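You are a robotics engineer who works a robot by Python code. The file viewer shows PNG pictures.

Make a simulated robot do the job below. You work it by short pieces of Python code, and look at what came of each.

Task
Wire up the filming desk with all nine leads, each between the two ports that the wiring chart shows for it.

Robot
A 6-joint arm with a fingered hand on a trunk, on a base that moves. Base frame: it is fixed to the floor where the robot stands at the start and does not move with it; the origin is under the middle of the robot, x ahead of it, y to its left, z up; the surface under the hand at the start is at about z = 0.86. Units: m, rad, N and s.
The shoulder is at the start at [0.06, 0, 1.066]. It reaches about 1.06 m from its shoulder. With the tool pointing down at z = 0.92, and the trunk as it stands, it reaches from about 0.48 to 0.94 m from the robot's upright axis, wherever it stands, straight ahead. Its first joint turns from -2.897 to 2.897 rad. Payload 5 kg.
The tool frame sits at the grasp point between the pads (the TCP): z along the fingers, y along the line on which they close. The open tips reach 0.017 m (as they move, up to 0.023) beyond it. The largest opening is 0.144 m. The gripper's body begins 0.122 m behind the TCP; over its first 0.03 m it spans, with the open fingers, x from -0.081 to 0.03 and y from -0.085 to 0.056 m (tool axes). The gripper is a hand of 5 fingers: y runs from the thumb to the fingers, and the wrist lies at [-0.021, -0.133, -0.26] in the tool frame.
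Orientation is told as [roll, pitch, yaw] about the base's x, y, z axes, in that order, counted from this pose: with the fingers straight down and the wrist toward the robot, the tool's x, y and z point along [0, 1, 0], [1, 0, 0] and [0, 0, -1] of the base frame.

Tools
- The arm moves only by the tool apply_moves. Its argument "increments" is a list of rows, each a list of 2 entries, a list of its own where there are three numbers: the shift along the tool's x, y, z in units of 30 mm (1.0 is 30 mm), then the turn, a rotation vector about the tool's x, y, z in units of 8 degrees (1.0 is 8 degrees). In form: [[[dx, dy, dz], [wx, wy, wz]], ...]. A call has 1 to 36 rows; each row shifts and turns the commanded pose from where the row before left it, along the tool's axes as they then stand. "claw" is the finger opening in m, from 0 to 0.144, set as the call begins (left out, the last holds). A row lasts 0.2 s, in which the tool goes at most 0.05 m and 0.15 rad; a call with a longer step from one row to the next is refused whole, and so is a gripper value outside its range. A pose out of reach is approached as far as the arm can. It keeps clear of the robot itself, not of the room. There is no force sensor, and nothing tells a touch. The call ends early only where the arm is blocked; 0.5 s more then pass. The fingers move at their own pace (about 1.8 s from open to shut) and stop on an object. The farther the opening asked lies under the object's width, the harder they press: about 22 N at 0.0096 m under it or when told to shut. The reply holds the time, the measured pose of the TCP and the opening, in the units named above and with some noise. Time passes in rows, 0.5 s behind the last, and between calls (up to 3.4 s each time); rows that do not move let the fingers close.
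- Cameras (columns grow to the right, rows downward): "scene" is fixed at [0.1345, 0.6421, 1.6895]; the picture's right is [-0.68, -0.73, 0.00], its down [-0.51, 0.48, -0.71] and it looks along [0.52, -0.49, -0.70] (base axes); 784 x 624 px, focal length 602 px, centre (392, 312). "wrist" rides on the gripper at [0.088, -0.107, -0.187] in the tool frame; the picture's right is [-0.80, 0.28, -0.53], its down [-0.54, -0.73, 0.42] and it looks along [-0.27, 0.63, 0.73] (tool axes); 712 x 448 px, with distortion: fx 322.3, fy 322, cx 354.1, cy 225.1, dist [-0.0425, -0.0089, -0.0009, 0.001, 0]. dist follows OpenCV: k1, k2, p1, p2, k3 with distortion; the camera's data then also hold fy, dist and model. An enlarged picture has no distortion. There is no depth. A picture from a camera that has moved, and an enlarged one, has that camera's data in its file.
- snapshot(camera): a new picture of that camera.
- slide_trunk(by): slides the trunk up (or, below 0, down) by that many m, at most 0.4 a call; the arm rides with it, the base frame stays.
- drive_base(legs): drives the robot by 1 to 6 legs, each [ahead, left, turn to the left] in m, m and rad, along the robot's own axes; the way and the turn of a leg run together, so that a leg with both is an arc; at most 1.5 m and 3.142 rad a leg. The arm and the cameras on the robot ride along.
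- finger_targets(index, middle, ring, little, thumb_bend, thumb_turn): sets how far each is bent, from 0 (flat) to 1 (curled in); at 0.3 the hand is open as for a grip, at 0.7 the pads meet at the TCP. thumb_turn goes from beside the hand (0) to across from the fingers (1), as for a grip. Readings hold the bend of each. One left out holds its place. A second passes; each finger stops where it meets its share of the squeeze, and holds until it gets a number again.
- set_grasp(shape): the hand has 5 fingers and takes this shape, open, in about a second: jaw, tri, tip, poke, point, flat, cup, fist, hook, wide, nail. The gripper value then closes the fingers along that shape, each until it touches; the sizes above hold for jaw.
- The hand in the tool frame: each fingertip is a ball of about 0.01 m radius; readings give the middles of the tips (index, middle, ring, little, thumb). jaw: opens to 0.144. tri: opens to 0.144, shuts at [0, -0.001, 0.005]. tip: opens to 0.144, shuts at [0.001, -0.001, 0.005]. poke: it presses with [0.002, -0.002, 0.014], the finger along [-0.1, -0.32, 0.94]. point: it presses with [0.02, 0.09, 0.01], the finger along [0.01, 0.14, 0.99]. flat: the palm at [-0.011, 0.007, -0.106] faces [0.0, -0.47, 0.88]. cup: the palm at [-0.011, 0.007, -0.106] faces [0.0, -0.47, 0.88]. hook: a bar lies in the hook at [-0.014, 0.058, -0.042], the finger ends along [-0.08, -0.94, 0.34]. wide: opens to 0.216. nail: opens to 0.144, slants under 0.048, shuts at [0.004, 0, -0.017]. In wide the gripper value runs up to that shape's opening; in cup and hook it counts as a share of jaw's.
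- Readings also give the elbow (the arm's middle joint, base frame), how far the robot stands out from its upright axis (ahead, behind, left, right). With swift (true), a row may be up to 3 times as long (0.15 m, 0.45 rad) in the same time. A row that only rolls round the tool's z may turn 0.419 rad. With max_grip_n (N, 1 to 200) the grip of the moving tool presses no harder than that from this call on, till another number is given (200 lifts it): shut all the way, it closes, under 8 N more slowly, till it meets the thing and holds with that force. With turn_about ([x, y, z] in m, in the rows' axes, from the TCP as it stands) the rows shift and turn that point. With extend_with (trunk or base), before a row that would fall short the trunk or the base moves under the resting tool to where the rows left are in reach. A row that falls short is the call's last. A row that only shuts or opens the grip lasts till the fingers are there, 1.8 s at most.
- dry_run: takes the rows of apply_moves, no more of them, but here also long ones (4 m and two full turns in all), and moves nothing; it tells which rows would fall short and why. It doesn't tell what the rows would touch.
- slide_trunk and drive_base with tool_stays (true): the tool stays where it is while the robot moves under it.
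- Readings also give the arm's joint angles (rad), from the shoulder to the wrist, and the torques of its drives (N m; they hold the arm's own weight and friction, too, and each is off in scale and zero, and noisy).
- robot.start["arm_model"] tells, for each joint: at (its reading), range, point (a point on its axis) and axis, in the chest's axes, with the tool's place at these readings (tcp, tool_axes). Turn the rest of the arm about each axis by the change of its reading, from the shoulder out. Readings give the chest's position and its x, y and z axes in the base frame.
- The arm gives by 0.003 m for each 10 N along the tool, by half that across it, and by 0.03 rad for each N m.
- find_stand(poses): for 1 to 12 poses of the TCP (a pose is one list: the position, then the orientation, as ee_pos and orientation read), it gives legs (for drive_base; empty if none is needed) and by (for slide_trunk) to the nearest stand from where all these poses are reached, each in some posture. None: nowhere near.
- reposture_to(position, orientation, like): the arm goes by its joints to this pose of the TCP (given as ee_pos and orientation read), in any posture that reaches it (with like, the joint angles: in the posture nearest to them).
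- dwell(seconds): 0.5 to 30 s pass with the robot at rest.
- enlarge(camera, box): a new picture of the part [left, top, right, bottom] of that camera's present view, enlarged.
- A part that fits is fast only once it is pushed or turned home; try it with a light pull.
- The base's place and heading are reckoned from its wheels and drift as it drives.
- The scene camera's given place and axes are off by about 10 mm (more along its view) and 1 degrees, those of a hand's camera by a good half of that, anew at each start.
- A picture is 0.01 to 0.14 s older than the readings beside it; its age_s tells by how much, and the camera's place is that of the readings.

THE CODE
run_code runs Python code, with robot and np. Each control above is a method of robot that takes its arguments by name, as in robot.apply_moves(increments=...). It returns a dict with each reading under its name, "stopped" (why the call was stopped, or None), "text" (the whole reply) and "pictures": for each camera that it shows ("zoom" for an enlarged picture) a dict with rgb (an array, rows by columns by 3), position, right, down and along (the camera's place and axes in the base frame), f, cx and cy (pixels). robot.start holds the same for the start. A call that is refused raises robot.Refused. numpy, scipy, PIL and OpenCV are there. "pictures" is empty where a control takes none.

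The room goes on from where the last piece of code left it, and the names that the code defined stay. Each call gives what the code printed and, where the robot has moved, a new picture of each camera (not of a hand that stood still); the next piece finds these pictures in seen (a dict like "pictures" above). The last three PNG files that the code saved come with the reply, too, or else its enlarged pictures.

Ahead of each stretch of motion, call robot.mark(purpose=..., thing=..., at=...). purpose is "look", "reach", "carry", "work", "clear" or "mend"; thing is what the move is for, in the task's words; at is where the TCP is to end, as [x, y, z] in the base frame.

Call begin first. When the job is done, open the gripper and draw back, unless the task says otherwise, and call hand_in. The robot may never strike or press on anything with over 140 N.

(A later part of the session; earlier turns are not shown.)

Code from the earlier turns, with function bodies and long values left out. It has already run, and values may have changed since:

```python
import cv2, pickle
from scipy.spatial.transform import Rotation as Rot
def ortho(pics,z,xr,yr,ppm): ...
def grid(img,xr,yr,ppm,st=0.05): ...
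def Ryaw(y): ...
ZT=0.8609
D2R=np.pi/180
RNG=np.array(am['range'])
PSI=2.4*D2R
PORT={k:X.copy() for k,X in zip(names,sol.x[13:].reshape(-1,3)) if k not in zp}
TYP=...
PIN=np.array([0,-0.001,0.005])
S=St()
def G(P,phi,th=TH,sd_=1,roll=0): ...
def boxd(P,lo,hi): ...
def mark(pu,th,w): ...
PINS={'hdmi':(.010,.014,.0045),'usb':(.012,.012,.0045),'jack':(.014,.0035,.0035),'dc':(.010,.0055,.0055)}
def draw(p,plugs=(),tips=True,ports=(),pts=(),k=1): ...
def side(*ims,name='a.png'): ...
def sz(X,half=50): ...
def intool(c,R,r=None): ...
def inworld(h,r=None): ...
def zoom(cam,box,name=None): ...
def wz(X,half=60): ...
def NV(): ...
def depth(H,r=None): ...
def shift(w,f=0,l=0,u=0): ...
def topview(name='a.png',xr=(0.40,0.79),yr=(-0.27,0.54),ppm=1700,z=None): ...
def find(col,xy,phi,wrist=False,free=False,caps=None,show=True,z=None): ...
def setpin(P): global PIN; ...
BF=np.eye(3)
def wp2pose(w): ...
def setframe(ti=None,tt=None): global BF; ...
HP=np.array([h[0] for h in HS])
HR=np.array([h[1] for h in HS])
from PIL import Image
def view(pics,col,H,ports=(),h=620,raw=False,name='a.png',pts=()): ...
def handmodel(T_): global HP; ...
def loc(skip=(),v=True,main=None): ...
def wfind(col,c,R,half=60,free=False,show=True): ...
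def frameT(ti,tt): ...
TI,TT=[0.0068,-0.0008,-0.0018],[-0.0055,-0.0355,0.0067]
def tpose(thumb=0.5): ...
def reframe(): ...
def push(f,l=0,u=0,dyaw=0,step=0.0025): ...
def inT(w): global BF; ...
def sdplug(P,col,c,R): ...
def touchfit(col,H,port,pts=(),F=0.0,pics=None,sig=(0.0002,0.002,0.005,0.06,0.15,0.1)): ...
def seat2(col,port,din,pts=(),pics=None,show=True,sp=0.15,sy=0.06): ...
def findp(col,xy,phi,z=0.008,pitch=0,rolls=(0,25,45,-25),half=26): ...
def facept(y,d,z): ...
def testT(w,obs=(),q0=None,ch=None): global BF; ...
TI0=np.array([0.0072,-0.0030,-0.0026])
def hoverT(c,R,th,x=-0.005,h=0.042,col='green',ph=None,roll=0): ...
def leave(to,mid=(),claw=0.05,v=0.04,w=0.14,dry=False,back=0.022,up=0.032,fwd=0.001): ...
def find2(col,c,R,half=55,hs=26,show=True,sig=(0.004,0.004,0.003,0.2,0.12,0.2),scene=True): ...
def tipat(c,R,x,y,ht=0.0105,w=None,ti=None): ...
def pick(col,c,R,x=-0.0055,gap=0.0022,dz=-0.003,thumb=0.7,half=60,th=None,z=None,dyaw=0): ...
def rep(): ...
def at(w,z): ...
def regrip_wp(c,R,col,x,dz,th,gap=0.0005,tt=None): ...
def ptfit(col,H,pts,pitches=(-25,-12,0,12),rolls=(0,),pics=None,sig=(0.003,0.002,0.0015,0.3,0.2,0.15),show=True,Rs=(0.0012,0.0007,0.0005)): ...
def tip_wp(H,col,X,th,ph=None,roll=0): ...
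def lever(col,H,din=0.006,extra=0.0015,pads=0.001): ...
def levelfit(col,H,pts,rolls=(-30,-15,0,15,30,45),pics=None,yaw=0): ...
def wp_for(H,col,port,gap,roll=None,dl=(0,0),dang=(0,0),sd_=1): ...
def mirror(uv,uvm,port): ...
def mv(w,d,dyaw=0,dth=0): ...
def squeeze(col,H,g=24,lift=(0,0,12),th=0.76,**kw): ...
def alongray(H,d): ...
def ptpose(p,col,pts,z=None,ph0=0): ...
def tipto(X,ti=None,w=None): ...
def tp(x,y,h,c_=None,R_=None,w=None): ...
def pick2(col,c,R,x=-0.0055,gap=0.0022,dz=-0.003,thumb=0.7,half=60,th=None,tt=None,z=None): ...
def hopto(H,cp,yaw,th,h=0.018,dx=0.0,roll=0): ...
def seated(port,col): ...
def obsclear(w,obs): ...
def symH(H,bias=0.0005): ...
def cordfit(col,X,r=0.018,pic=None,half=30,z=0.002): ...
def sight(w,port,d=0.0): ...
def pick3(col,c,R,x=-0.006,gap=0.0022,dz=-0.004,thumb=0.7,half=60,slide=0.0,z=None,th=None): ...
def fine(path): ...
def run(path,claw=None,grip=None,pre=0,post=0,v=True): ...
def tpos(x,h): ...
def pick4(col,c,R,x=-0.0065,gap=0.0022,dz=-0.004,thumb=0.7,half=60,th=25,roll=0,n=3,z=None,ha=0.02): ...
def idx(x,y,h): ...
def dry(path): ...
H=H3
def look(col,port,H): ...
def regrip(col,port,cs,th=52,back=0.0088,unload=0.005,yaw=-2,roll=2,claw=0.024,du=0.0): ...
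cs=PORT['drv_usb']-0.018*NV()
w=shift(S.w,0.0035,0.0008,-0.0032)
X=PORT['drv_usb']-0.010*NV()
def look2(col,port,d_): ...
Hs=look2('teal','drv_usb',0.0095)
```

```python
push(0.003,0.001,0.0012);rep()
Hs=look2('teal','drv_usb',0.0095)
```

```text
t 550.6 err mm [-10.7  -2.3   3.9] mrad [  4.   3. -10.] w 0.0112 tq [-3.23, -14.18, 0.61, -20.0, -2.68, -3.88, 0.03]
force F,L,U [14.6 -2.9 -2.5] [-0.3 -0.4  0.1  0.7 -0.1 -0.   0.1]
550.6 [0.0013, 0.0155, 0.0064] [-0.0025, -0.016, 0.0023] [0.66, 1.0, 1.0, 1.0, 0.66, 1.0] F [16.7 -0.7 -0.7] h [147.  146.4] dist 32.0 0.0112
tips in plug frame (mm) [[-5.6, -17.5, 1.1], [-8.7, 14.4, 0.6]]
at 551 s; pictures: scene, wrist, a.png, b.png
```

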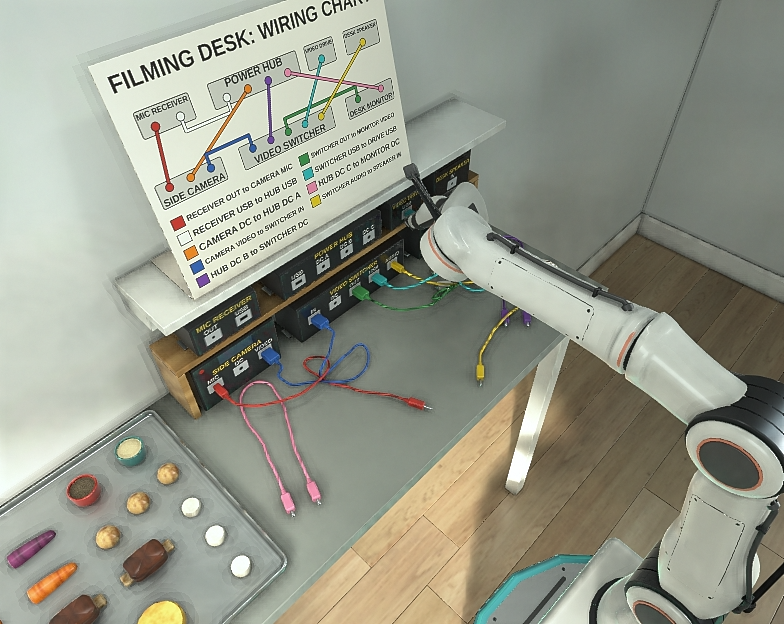

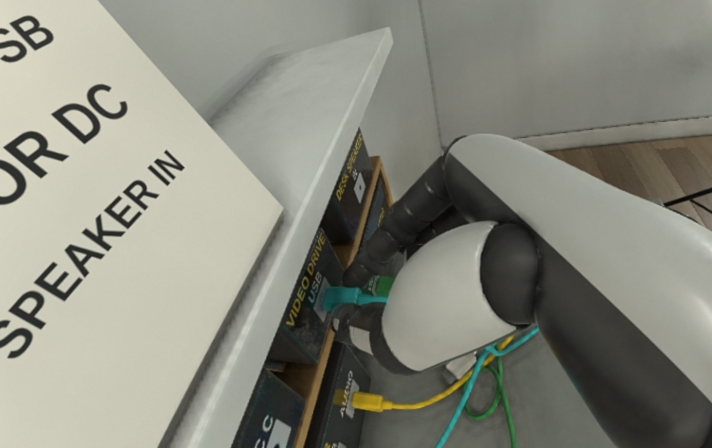

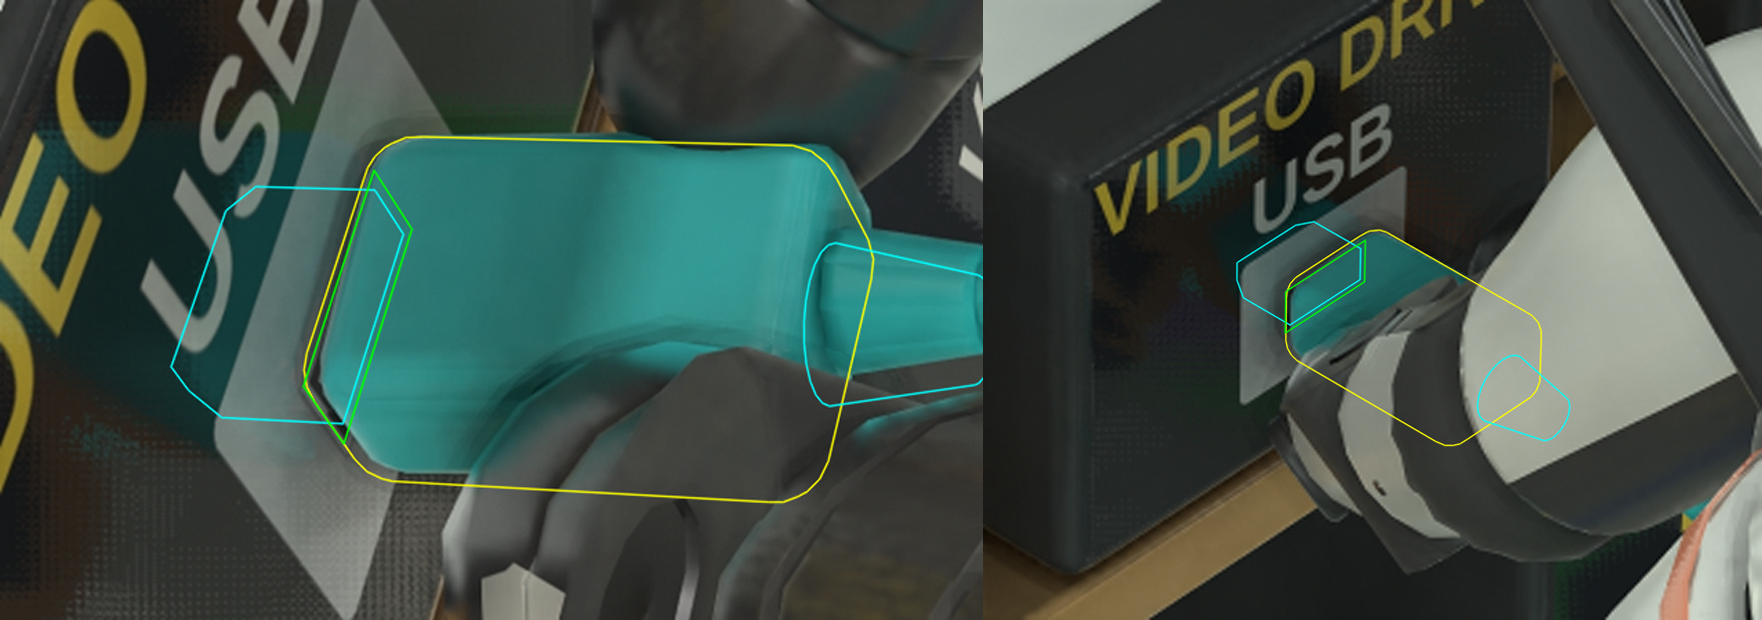

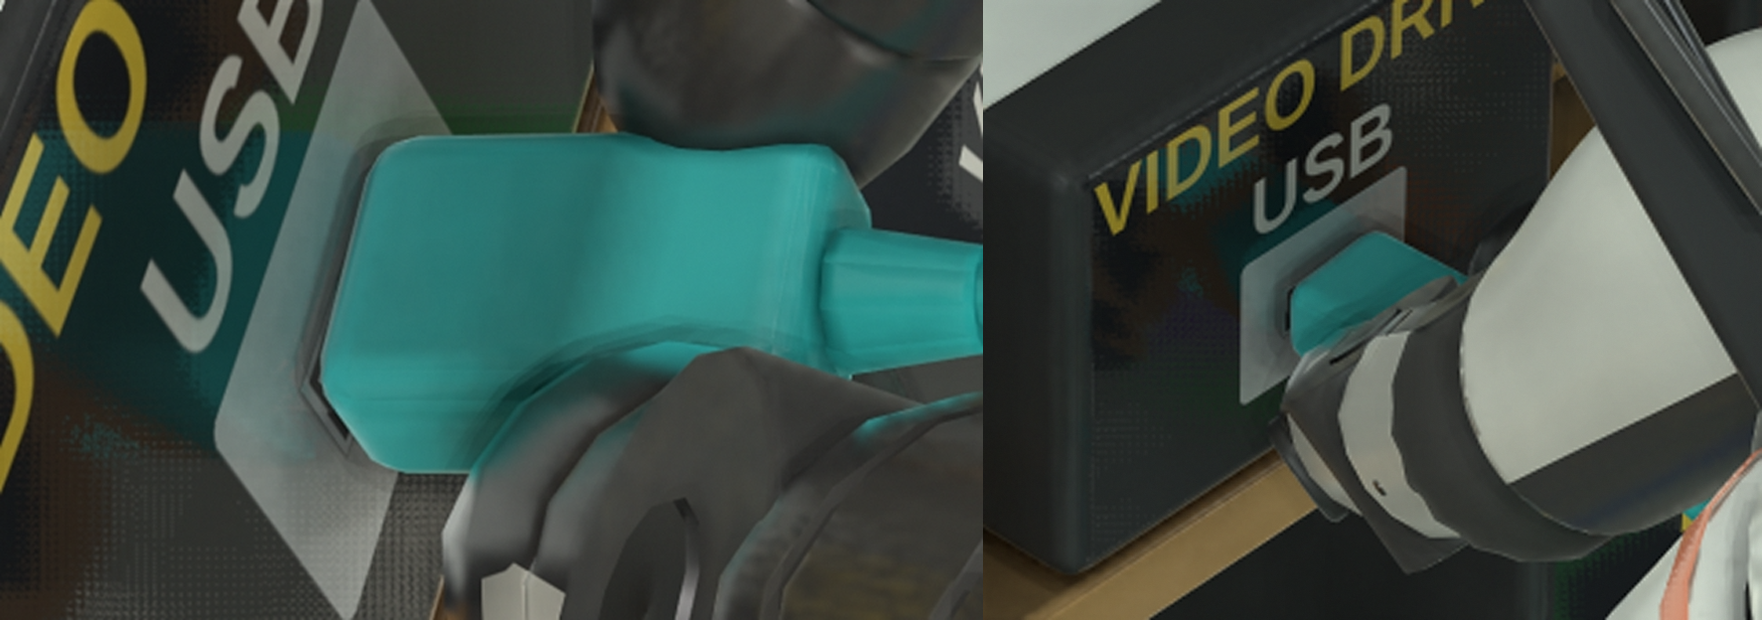

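```python
push(0.002,0.0012,-0.0003);rep()
Hs=look2('teal','drv_usb',0.0095)
```

```text
t 551.1 err mm [-10.7  -3.4   4. ] mrad [  4.   3. -11.] w 0.011 tq [-4.1, -13.32, 0.81, -20.49, -2.38, -4.33, -0.07]
force F,L,U [16.6 -1.6 -2.9] [ 0.  -0.3  0.3  0.3  0.  -0.   0. ]
551.1 [0.0013, 0.0155, 0.0064] [-0.0041, -0.0168, 0.0027] [0.66, 1.0, 1.0, 1.0, 0.66, 1.0] F [18.7  0.6 -1.1] h [146.8 144.7] dist 33.0 0.011
tips in plug frame (mm) [[-4.3, -16.9, 1.4], [-8.0, 15.8, -0.6]]
at 551 s; pictures: scene, wrist, a.png, b.png
```

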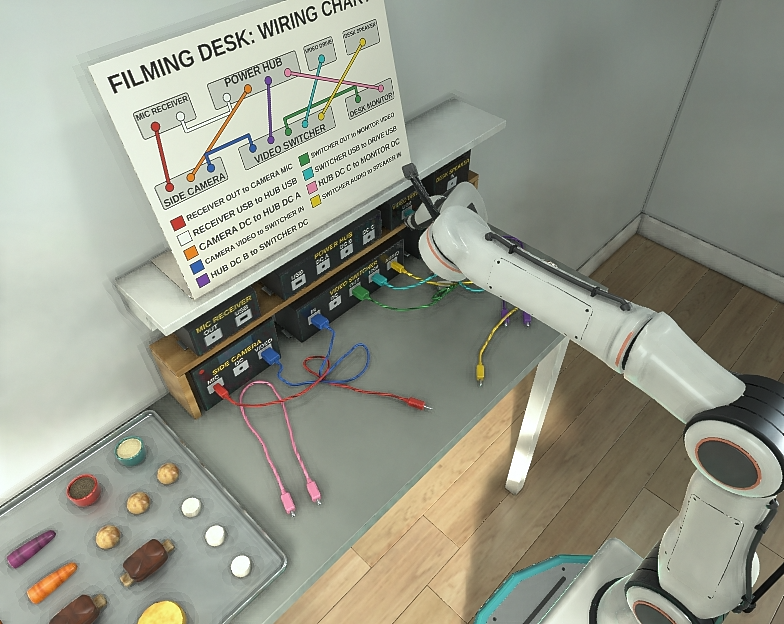

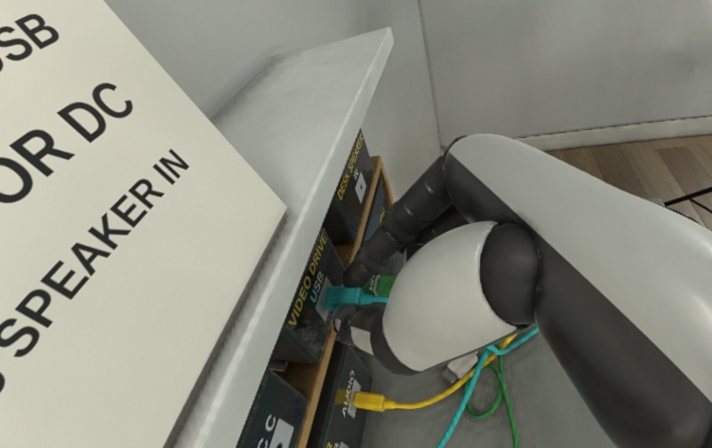

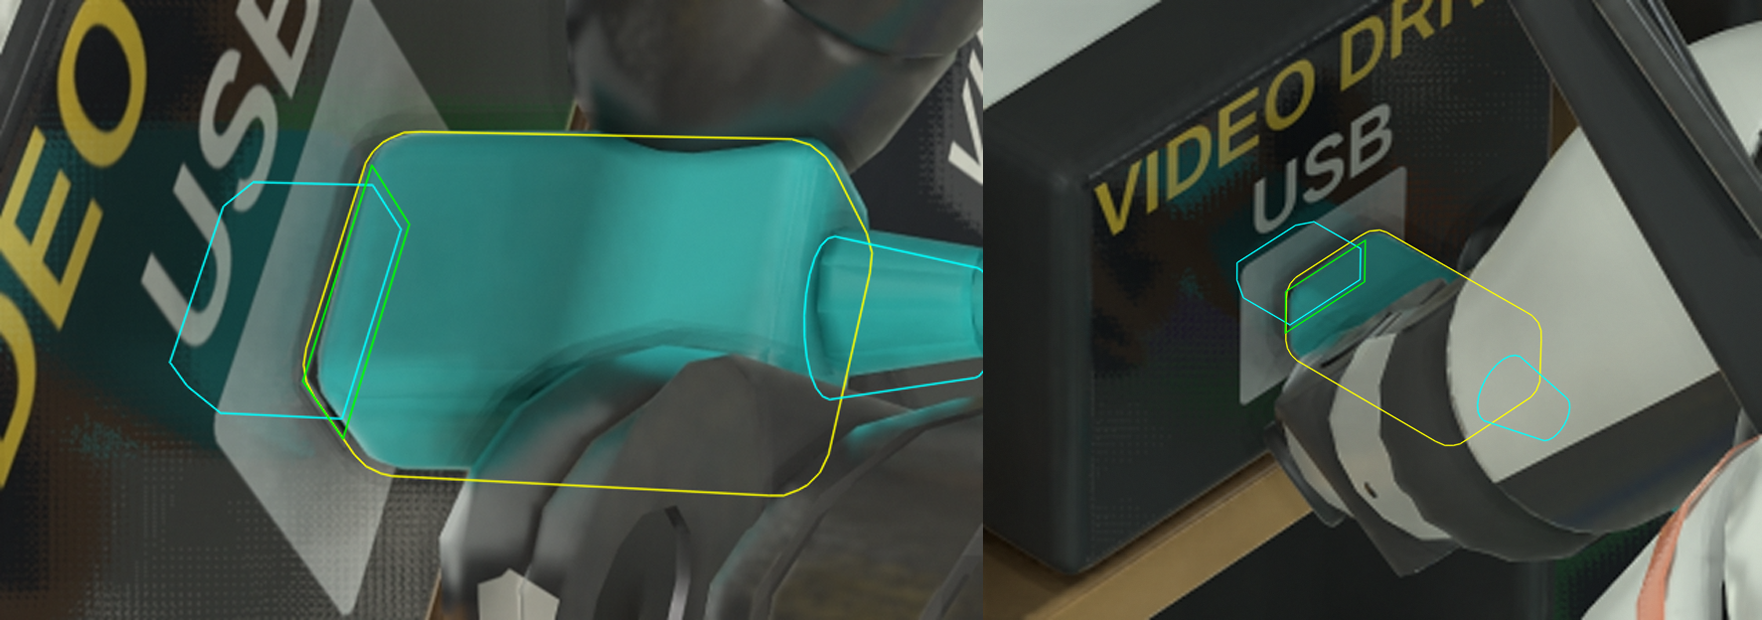

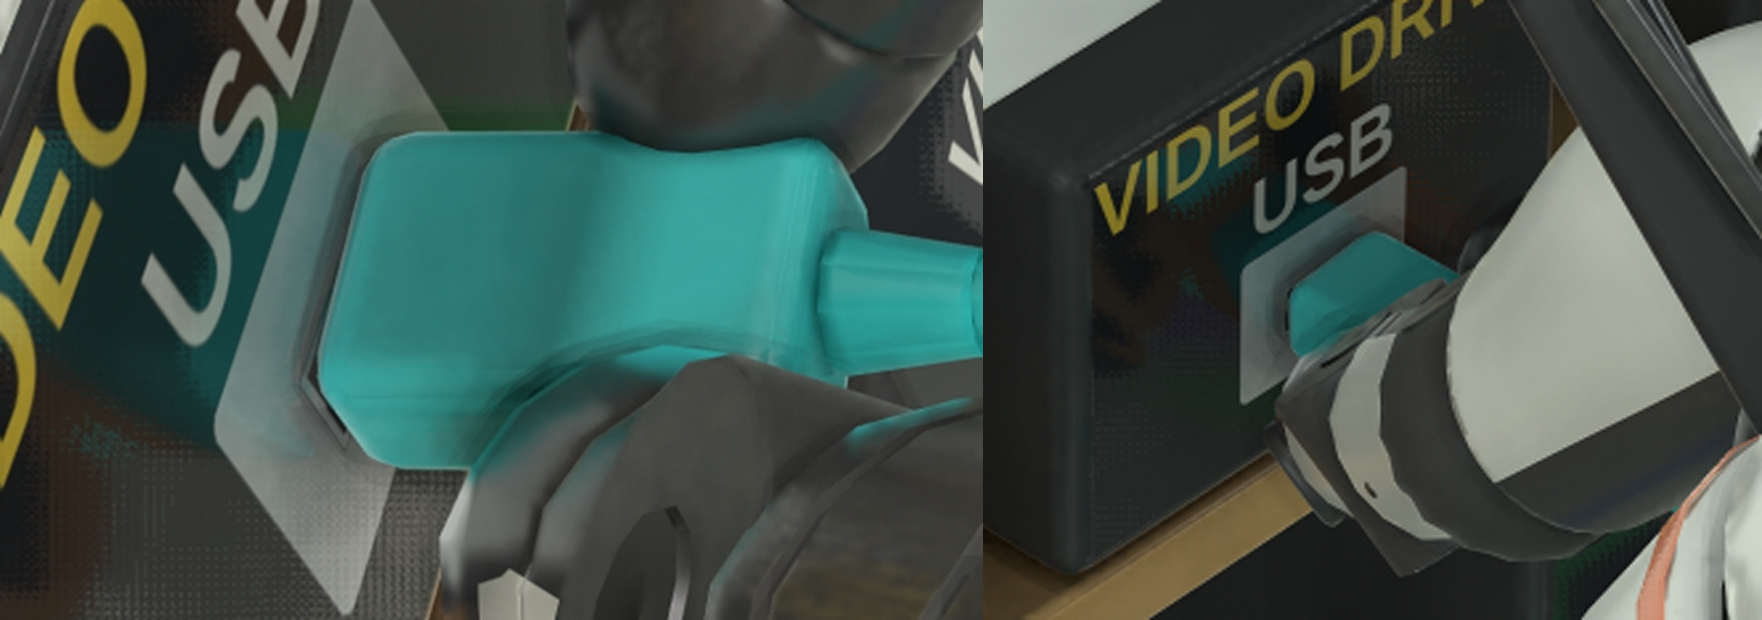

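```python
ims=[]
for port,col in(('sw_usb','teal'),('drv_usb','teal')):
    X=PORT[port]-0.008*NV();p=sz(X,16);c=PORT[port]-0.014*NV();ims+=[draw(p,[(col,c,Ryaw(PSI))],tips=False,ports=[port]),p['rgb']]
ims=[cv2.resize(i,(480,480),interpolation=cv2.INTER_CUBIC) for i in ims]
Image.fromarray(np.hstack(ims)).save('a.png')
```

```text
at 551 s; pictures: a.png
```

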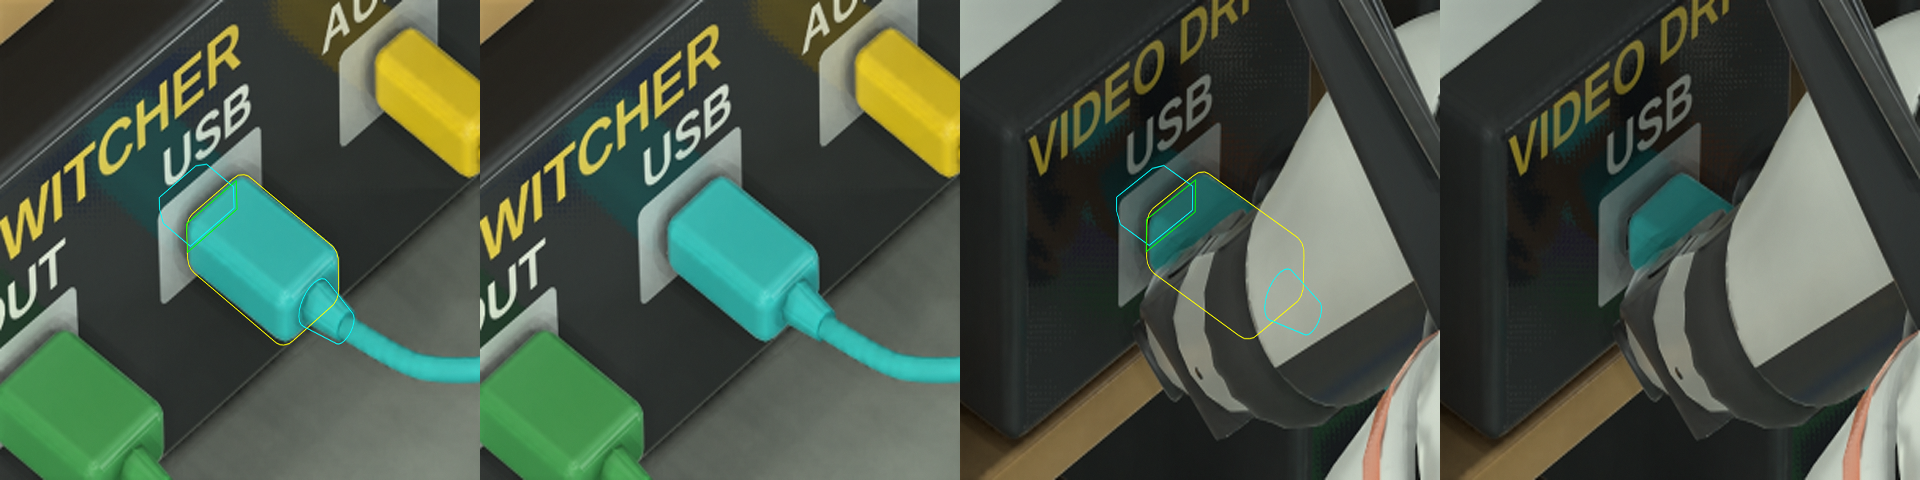

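```python
push(-0.0132,0,0.0005,step=0.0066);rep()
Hs=look2('teal','drv_usb',0.0095)
```

```text
t 551.8 err mm [-0.8 -1.1  2.3] mrad [ 1. -4. -8.] w 0.011 tq [-0.31, -19.39, 0.84, -17.92, -2.04, -1.11, -0.54]
force F,L,U [-5.1 -0.3 -1.9] [ 1.  -1.1  0.3  0.4  0.2 -0.1  0. ]
551.8 [0.0019, 0.0152, 0.006] [-0.0008, -0.0168, 0.0041] [0.66, 1.0, 1.0, 1.0, 0.66, 1.0] F [-3.   1.9 -0.1] h [146.4 145.2] dist 32.2 0.011
tips in plug frame (mm) [[-6.3, -15.3, 0.3], [-7.1, 16.9, -0.7]]
at 552 s; pictures: scene, wrist, a.png, b.png
```

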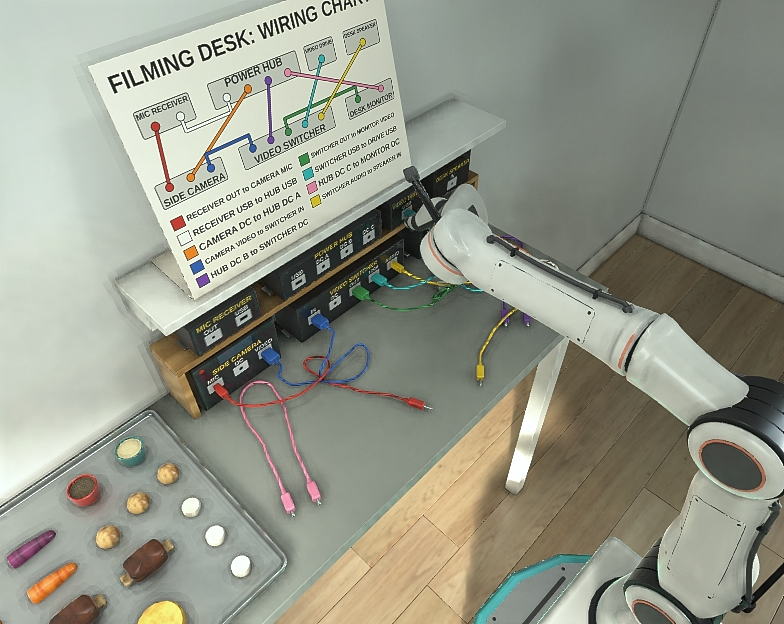

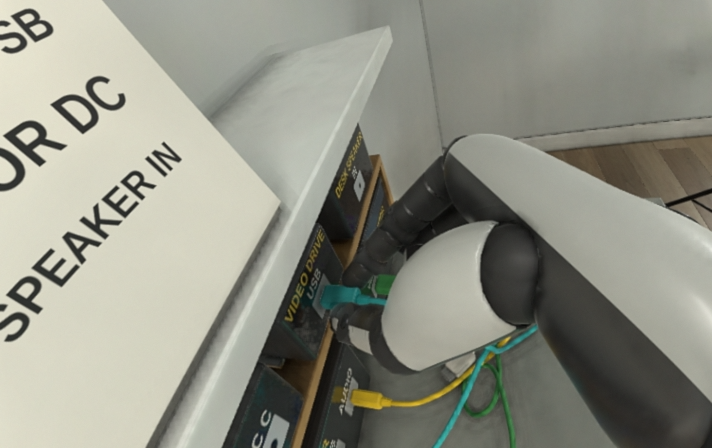

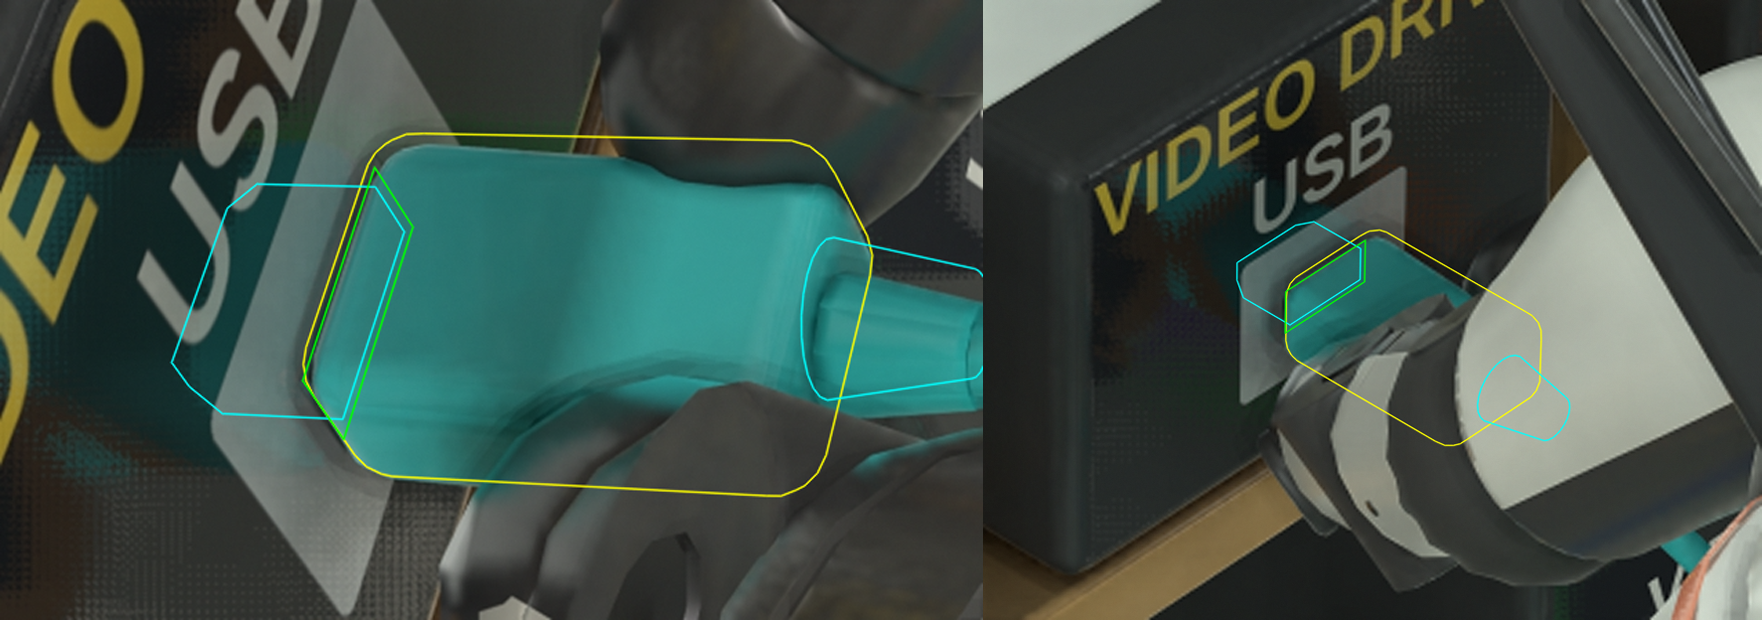

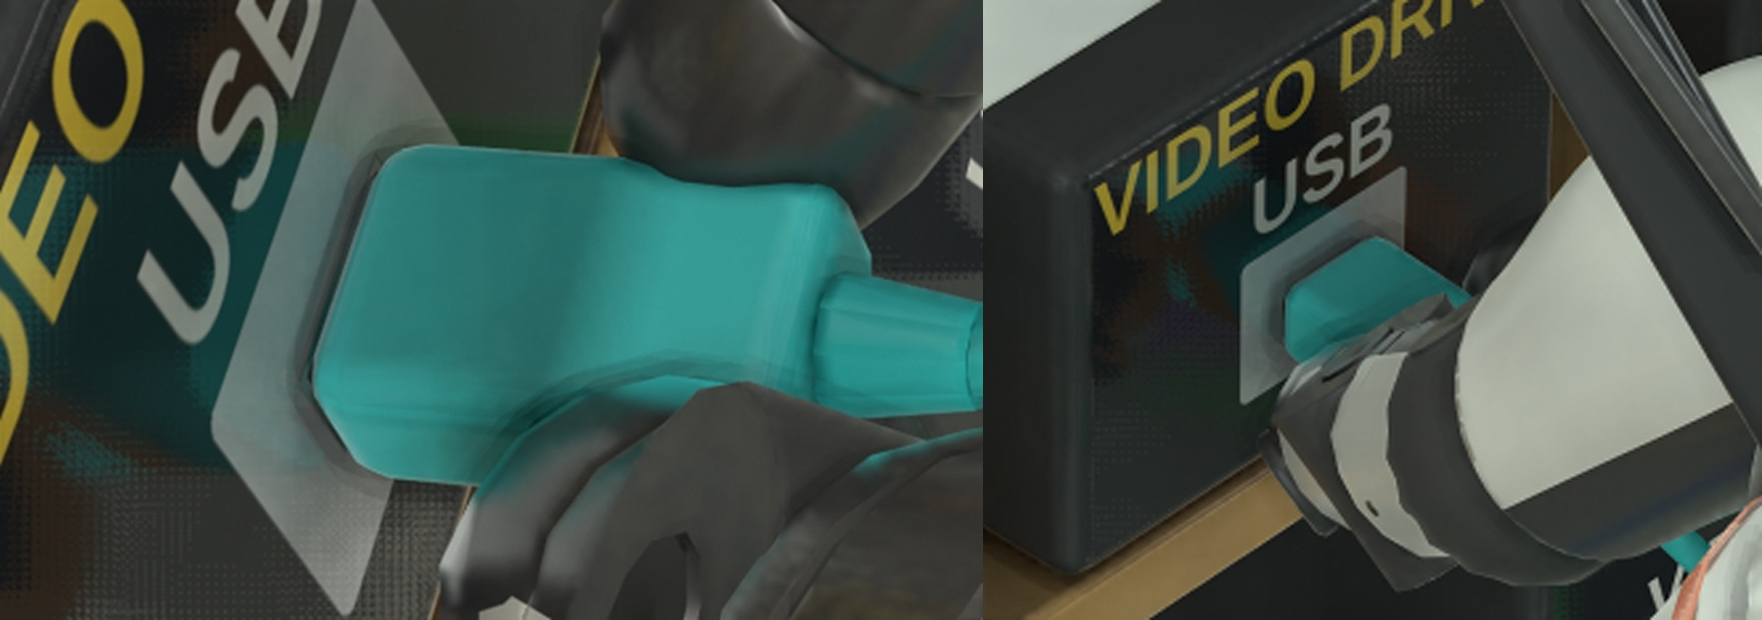

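```python
topview()
p=zoom('scene',[400,200,620,380]);Image.fromarray(p['rgb']).save('b.png')
```

```text
at 552 s; pictures: a.png, b.png
```

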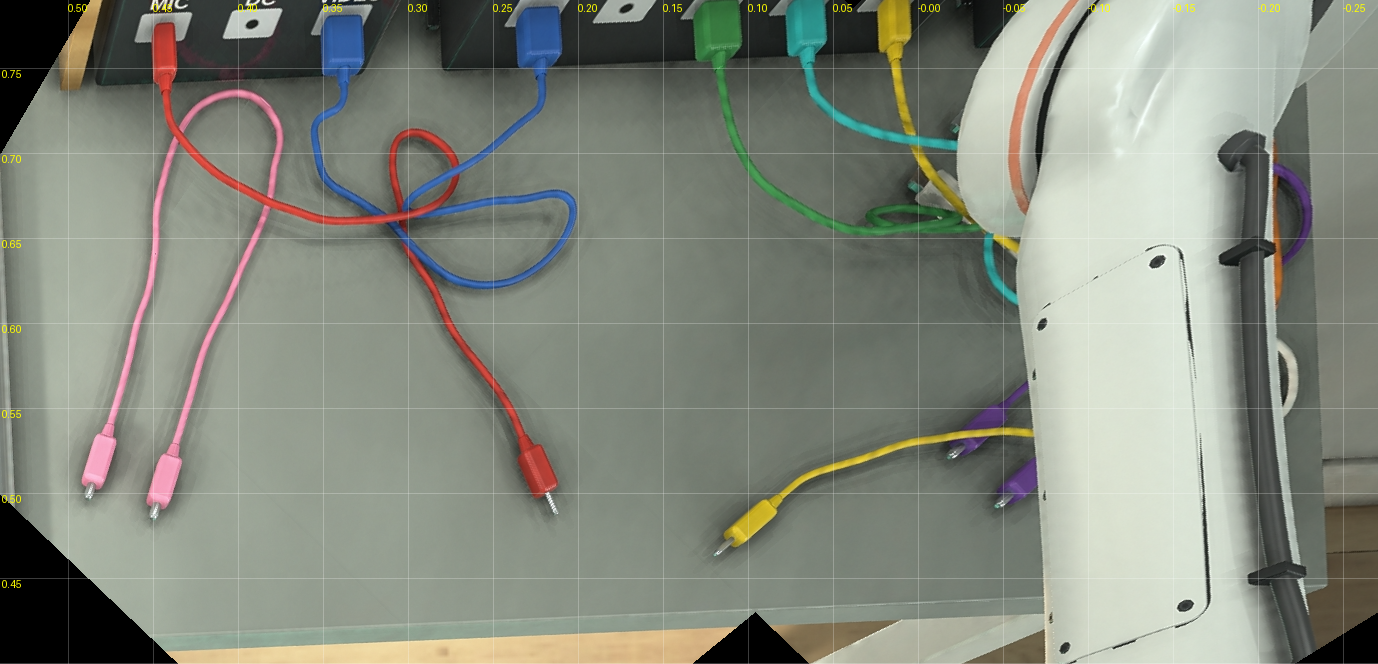

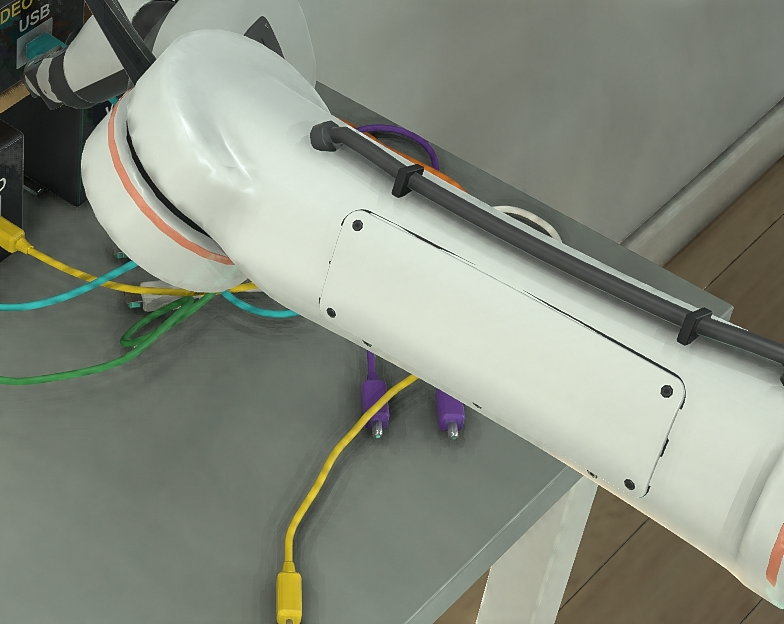

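```python
cP1,RP1=np.array([0.506,-0.063,ZT+0.0065]),Ryaw(131*D2R)
cP0,RP0=find('purple',(0.535,-0.035),131,show=False);im0=S.ims[0]
cY1,RY1=find('yellow',(0.483,0.098),130,show=False);side(im0,S.ims[0])
print(TI,TT,TI0)
```

```text
purple [ 0.5367 -0.0346  0.8678] [132.5  -0.1   0.2] d 0.225
yellow [0.4822 0.099  0.8675] [131.4  -0.    0.1] d 0.274
[0.0068, -0.0008, -0.0018] [-0.0055, -0.0355, 0.0067] [ 0.0072 -0.003  -0.0026]
at 552 s; pictures: a.png
```

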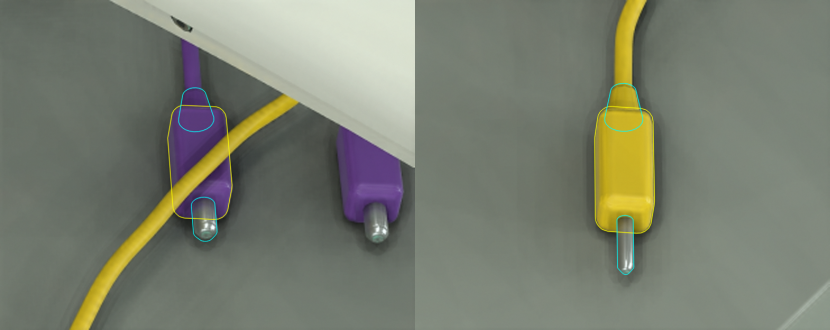

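```python
obs=[('purple',cP0,RP0)]
cO0,RO0=np.array([0.489,-0.167,ZT+0.0066]),Ryaw(180*D2R);cO1,RO1=np.array([0.490,-0.207,ZT+0.0066]),Ryaw(183*D2R)
print(S.last['chest position'],S.last['joint angles'],RNG)
for th in(22,26):
    w=hoverT(cP1,RP1,th,col='purple',h=0.0105,ph=131);q=testT(w,obs)
for th in(38,):
    for ph in(100,115,131):
        q=testT(G(np.r_[cY1[:2],ZT+0.019],ph,th,1,0))
    for ph in(148,160):
        q=testT(G(np.r_[cO0[:2],ZT+0.0195],ph,th,1,0),[('orange',cO1,RO1)])
for ph in(180,):
    q=testT(hoverT(cO0,RO0,24,col='orange',h=0.0105,ph=ph),[('orange',cO1,RO1)])
```

```text
[0.0013, 0.1479, 0.7963] [0.002, 0.019, 0.0, 1.637, -1.229, 1.0, 2.073] [[-2.8623  2.8623]
 [-1.4661  2.0595]
 [ 0.      0.    ]
 [ 0.0349  2.5656]
 [-2.8623  2.8623]
 [-2.8623  2.8623]
 [-3.002   3.002 ]]
[131.  22.   1.   0.] clear [0.132 0.129 0.177 0.008] [15 67  8  2] q [ 0.59  0.33  1.28 -0.21  1.93 -1.55] e 0.000 obs [-0.0042]
[131.  26.   1.   0.] clear [0.13  0.116 0.176 0.008] [15 67  8  2] q [ 0.6   0.39  1.22 -0.25  2.03 -1.58] e 0.000 obs [-0.0045]
[100.  38.   1.   0.] clear [0.17  0.194 0.201 0.006] [ 4  8 52 11] q [ 0.5   0.    1.75  0.1   1.64 -0.83] e 0.000 obs []
[115.  38.   1.   0.] clear [0.16  0.151 0.159 0.006] [ 4 52 67 11] q [ 0.45  0.11  1.63  0.    1.82 -1.09] e 0.000 obs []
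[131.  38.   1.   0.] clear [0.146 0.106 0.113 0.006] [15 67 67 11] q [ 0.4   0.22  1.5  -0.13  2.01 -1.36] e 0.000 obs []
[148.  38.   1.   0.] clear [0.131 0.088 0.229 0.006] [62 62  8 11] q [ 0.69  0.91  0.43 -1.04  3.01 -2.52] e 0.066 obs [0.0105]
[160.  38.   1.   0.] clear [0.102 0.057 0.209 0.006] [62 62 68 11] q [ 0.65  0.93  0.37 -1.15  3.03 -2.74] e 0.099 obs [0.0085]
[180.  24.   1.   0.] clear [0.12  0.068 0.178 0.008] [64 64 45  2] q [ 0.6   0.63  0.84 -0.98  2.77 -2.92] e 0.000 obs [0.0056]
at 552 s; pictures: none, as the robot has not moved
```

```python
def obsT(w,obs):
    global BF
    b,pn,hp=BF.copy(),PIN.copy(),HP.copy();setframe(TI,TT);handmodel(True);p,R=wp2pose(w);P=p+HP@R.T
    for o in obs:
        d=sdplug(P,*o)-HR;i=np.argsort(d)[:3];print(o[0],[(int(k),round(1000*d[k],1),(1000*(P[k]-o[1])@o[2]).round(0).tolist()) for k in i])
    BF=b;setpin(pn);HP[:]=hp
for th,ro in((20,0),(24,0),(24,-6),(24,6)):
    obsT(hoverT(cP1,RP1,th,col='purple',h=0.0105,ph=131,roll=ro),obs)
```

```text
purple [(2, np.float64(-4.1), [-14.0, 3.0, 10.0]), (0, np.float64(4.8), [-5.0, 21.0, 4.0]), (9, np.float64(15.5), [-52.0, -22.0, 22.0])]
purple [(2, np.float64(-4.4), [-14.0, 3.0, 9.0]), (0, np.float64(4.8), [-5.0, 21.0, 4.0]), (9, np.float64(13.3), [-53.0, -22.0, 19.0])]
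purple [(2, np.float64(-0.8), [-14.0, 4.0, 13.0]), (0, np.float64(5.1), [-5.0, 21.0, 6.0]), (9, np.float64(16.8), [-53.0, -20.0, 25.0])]
purple [(2, np.float64(-7.3), [-14.0, 3.0, 6.0]), (0, np.float64(4.8), [-5.0, 21.0, 2.0]), (9, np.float64(10.3), [-53.0, -23.0, 12.0])]
at 552 s; pictures: none, as the robot has not moved
```

```python
cKa,RKa=find('pink',(0.516,0.482),163,show=False);im0=S.ims[0]
cKb,RKb=find('pink',(0.504,0.444),163,show=False);side(im0,S.ims[0])
p=zoom('scene',[130,380,370,600]);xr,yr=(0.40,0.75),(0.38,0.65)
grid(ortho([p],ZT+0.02,xr,yr,2400),xr,yr,2400).save('b.png');Image.fromarray(p['rgb']).save('c.png')
obs=[('pink',cKb,RKb)]
for th,ph in((22,163),(22,150)):
    w=hoverT(cKa,RKa,th,col='pink',h=0.0105,ph=ph);testT(w,obs);obsT(w,obs)
for th,ph in((38,130),(41,130),(38,150)): testT(G(np.r_[cKb[:2],ZT+0.0195],ph,th,1,0))
```

```text
pink [0.5181 0.4822 0.8678] [162.9   0.   -0. ] d 0.222
pink [0.5064 0.444  0.8678] [162.9   0.    0. ] d 0.235
[163.  22.   1.   0.] clear [0.083 0.057 0.066 0.008] [15 36 37  2] q [-0.45  0.42  1.15 -0.13  1.71 -0.98] e 0.000 obs [0.0058]
pink [(1, np.float64(5.8), [-3.0, -23.0, 4.0]), (5, np.float64(11.5), [-8.0, -12.0, 35.0]), (0, np.float64(44.2), [-4.0, -61.0, 4.0])]
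[150.  22.   1.   0.] clear [0.084 0.076 0.085 0.008] [15 36 37  2] q [-0.44  0.34  1.27 -0.1   1.56 -0.73] e 0.000 obs [0.0054]
pink [(1, np.float64(5.4), [1.0, -22.0, 4.0]), (5, np.float64(11.2), [-1.0, -11.0, 35.0]), (0, np.float64(42.6), [-9.0, -59.0, 4.0])]
[130.  38.   1.   0.] clear [0.109 0.081 0.088 0.006] [15 36 36 11] q [-0.27  0.22  1.5   0.13  1.52 -0.55] e 0.000 obs []
[130.  41.   1.   0.] clear [0.108 0.073 0.082 0.002] [15 36 36 11] q [-0.25  0.23  1.5   0.17  1.54 -0.58] e 0.000 obs []
[150.  38.   1.   0.] clear [0.08  0.03  0.039 0.006] [37 36 36 11] q [-0.3   0.39  1.27  0.01  1.81 -0.92] e 0.000 obs []
at 552 s; pictures: a.png, b.png, c.png
```

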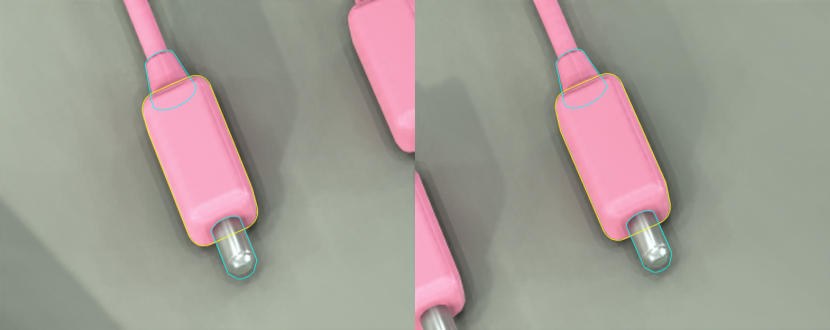

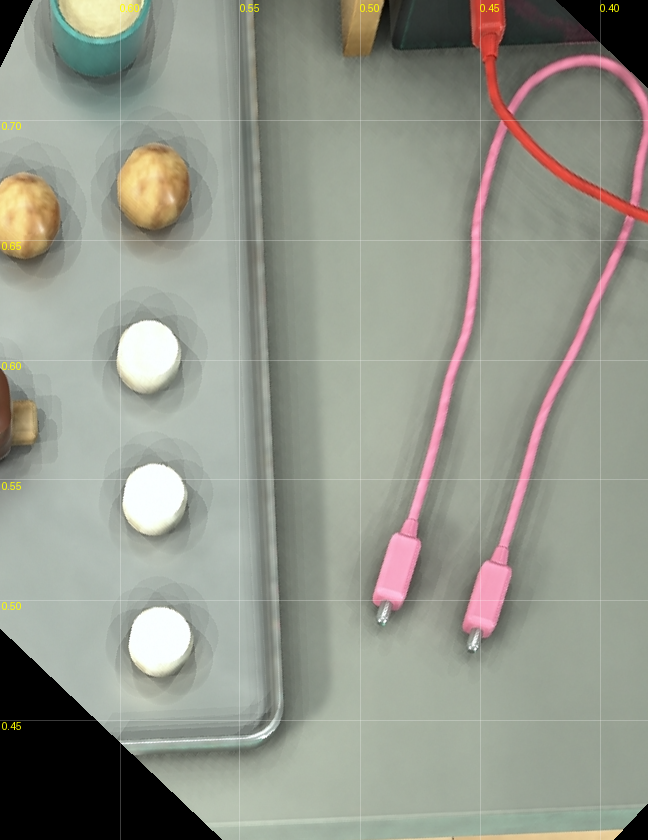

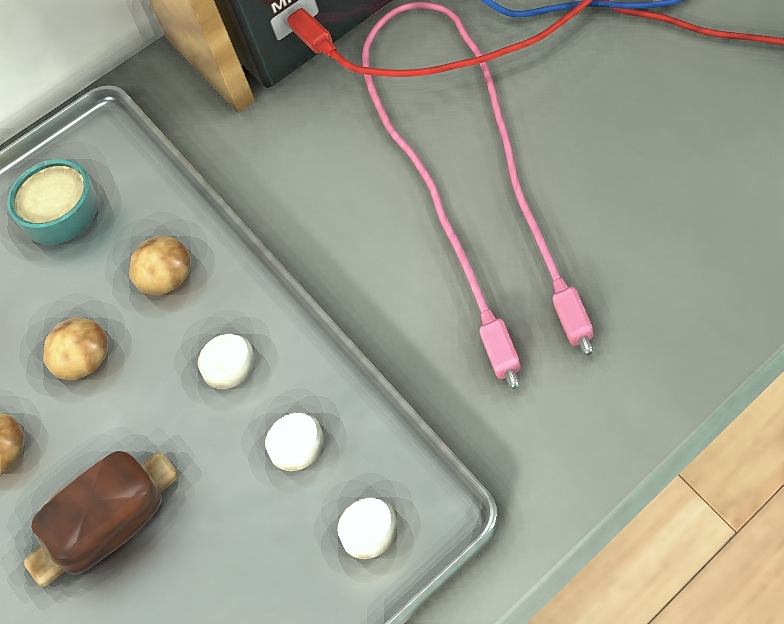

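```python
def trayd(P): return boxd(P,np.array([0.44,0.533,0]),np.array([0.80,1.0,ZT+0.024]))
def trayT(w):
    global BF
    b,pn,hp=BF.copy(),PIN.copy(),HP.copy();setframe(TI,TT);handmodel(True);p,R=wp2pose(w);P=p+HP@R.T
    d=trayd(P)-HR;i=np.argsort(d)[:3];print(w[3:].round(0),[(int(k),float(round(1000*d[k],1)),P[k].round(3).tolist()) for k in i])
    BF=b;setpin(pn);HP[:]=hp
for th,ph in((22,163),(16,163),(22,155),(16,155),(20,150)):
    trayT(hoverT(cKa,RKa,th,col='pink',h=0.0105,ph=ph))
```

```text
[163.  22.   1.   0.] [(9, -9.5, [0.585, 0.529, 0.888]), (3, -1.0, [0.569, 0.537, 0.899]), (11, 4.3, [0.605, 0.516, 0.891])]
[163.  16.   1.   0.] [(9, -6.0, [0.583, 0.53, 0.893]), (3, 1.7, [0.566, 0.537, 0.902]), (11, 7.3, [0.603, 0.517, 0.899])]
[155.  22.   1.   0.] [(3, -0.4, [0.576, 0.529, 0.899]), (9, -0.4, [0.591, 0.52, 0.888]), (2, 12.8, [0.546, 0.512, 0.878])]
[155.  16.   1.   0.] [(9, 0.5, [0.589, 0.521, 0.893]), (3, 1.9, [0.573, 0.53, 0.902]), (2, 12.6, [0.546, 0.512, 0.878])]
[150.  20.   1.   0.] [(3, 2.3, [0.579, 0.524, 0.9]), (9, 6.0, [0.594, 0.514, 0.89]), (2, 15.3, [0.548, 0.51, 0.878])]
at 552 s; pictures: none, as the robot has not moved
```

```python
reframe();S.h0=S.last
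toT=hoverT(cKa,RKa,19,col='pink',h=0.046,ph=152,x=-0.006);to=inT(toT);print(to)
mid=[G([0.63,0.06,1.035],25,40,1,0),G([0.57,0.30,0.99],95,24,1,to[6]*0.7),mv(to,[5,-25,25],-12)]
path=leave(to,mid,fwd=0.003,claw=0.024,back=0.035,up=0.018,dry=True)
print(np.array(path)[:8].round(3));dry(path)
```

```text
[  0.5346   0.4927   0.8995 142.8155  16.125    1.      20.0137]
rows 22 clear rack/shelf/chart/table [0.025 0.042 0.062 0.033] [(0, 0), (0, 6), (0, 6), (21, 2)] lim 0.81 q6 1.00 dq 0.24 err 0.0000 [-0.46  0.34  1.17 -0.19  1.65 -0.76]
[[ 0.743  0.007  1.005  4.315 51.696  1.    -2.06 ]
 [ 0.743  0.007  1.005  4.315 51.696  1.    -2.06 ]
 [ 0.723  0.007  1.015  4.315 51.696  1.    -2.06 ]
 [ 0.686  0.011  1.027  5.814 50.703  1.    -1.928]
 [ 0.659  0.028  1.032 12.457 46.515  1.    -1.317]
 [ 0.641  0.045  1.034 19.326 42.603  1.    -0.636]
 [ 0.628  0.064  1.035 26.491 39.474  1.     0.191]
 [ 0.618  0.086  1.034 33.879 37.109  1.     1.296]]
dry: every row is in reach
at 552 s; pictures: scene, wrist
```

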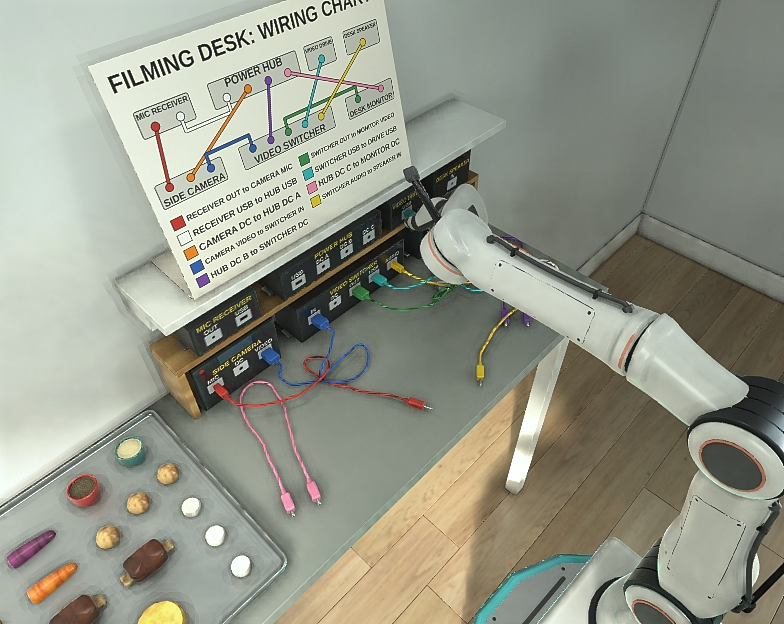

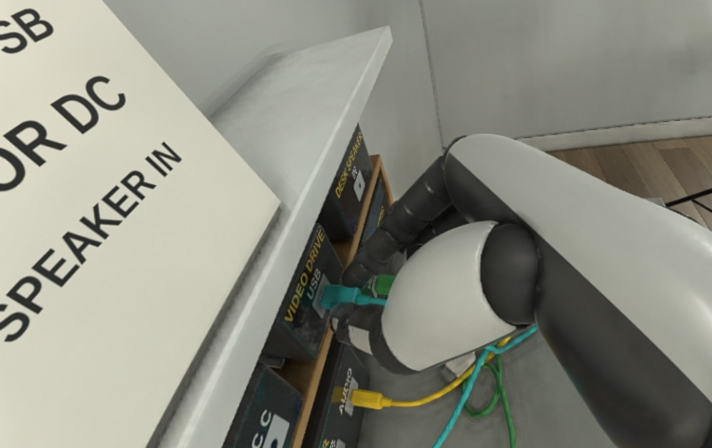

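```python
mark('clear',S.thing,path[3]);run(path[:5],claw=0.024,grip=10,v=False) if False else None
r=leave(to,mid,fwd=0.003,claw=0.024,back=0.035,up=0.018)
S.thing='pink lead';mark('reach',S.thing,S.w)
frameT(TI,TT);handmodel(True);tpose(0.55)
c,R=wfind('pink',cKa,RKa);print(S.w)
p=sz(PORT['drv_usb']-0.014*NV(),30);q=zoom('scene',[400,200,620,380]);h=620
Image.fromarray(np.hstack([cv2.resize(i,(int(round(i.shape[1]*h/i.shape[0])),h),interpolation=cv2.INTER_CUBIC) for i in(p['rgb'],q['rgb'])])).save('b.png')
```

```text
rows 22 clear rack/shelf/chart/table [0.025 0.042 0.062 0.033] [(0, 0), (0, 6), (0, 6), (21, 2)] lim 0.81 q6 1.00 dq 0.24 err 0.0000 [-0.46  0.34  1.17 -0.19  1.65 -0.76]
t 557.1 err mm [ 0.6 -1.9  0.9] mrad [-1. -6. -4.] w 0.0259 tq [0.16, -25.25, 0.94, -17.4, 1.18, -0.3, -0.21]
t 558.4 [0.0055, 0.002, -0.0003] [-0.0022, -0.0388, 0.0049]
fit d [0.4 0.  0.4] [-0.   0.1  0.1] +- [0.2 0.1 1.3] [1.  1.1 0.5] n [120, 53] rms 0.1
pink [0.5189 0.4822 0.8689] h 7.7 [162.9   0.1  -0.1]
tips in plug frame [[-12.2, -18.8, 36.6], [0.4, 20.7, 42.4]]
[  0.5242   0.4809   0.9072 152.      19.       1.      -0.    ]
at 558 s; pictures: scene, wrist, a.png, b.png
```

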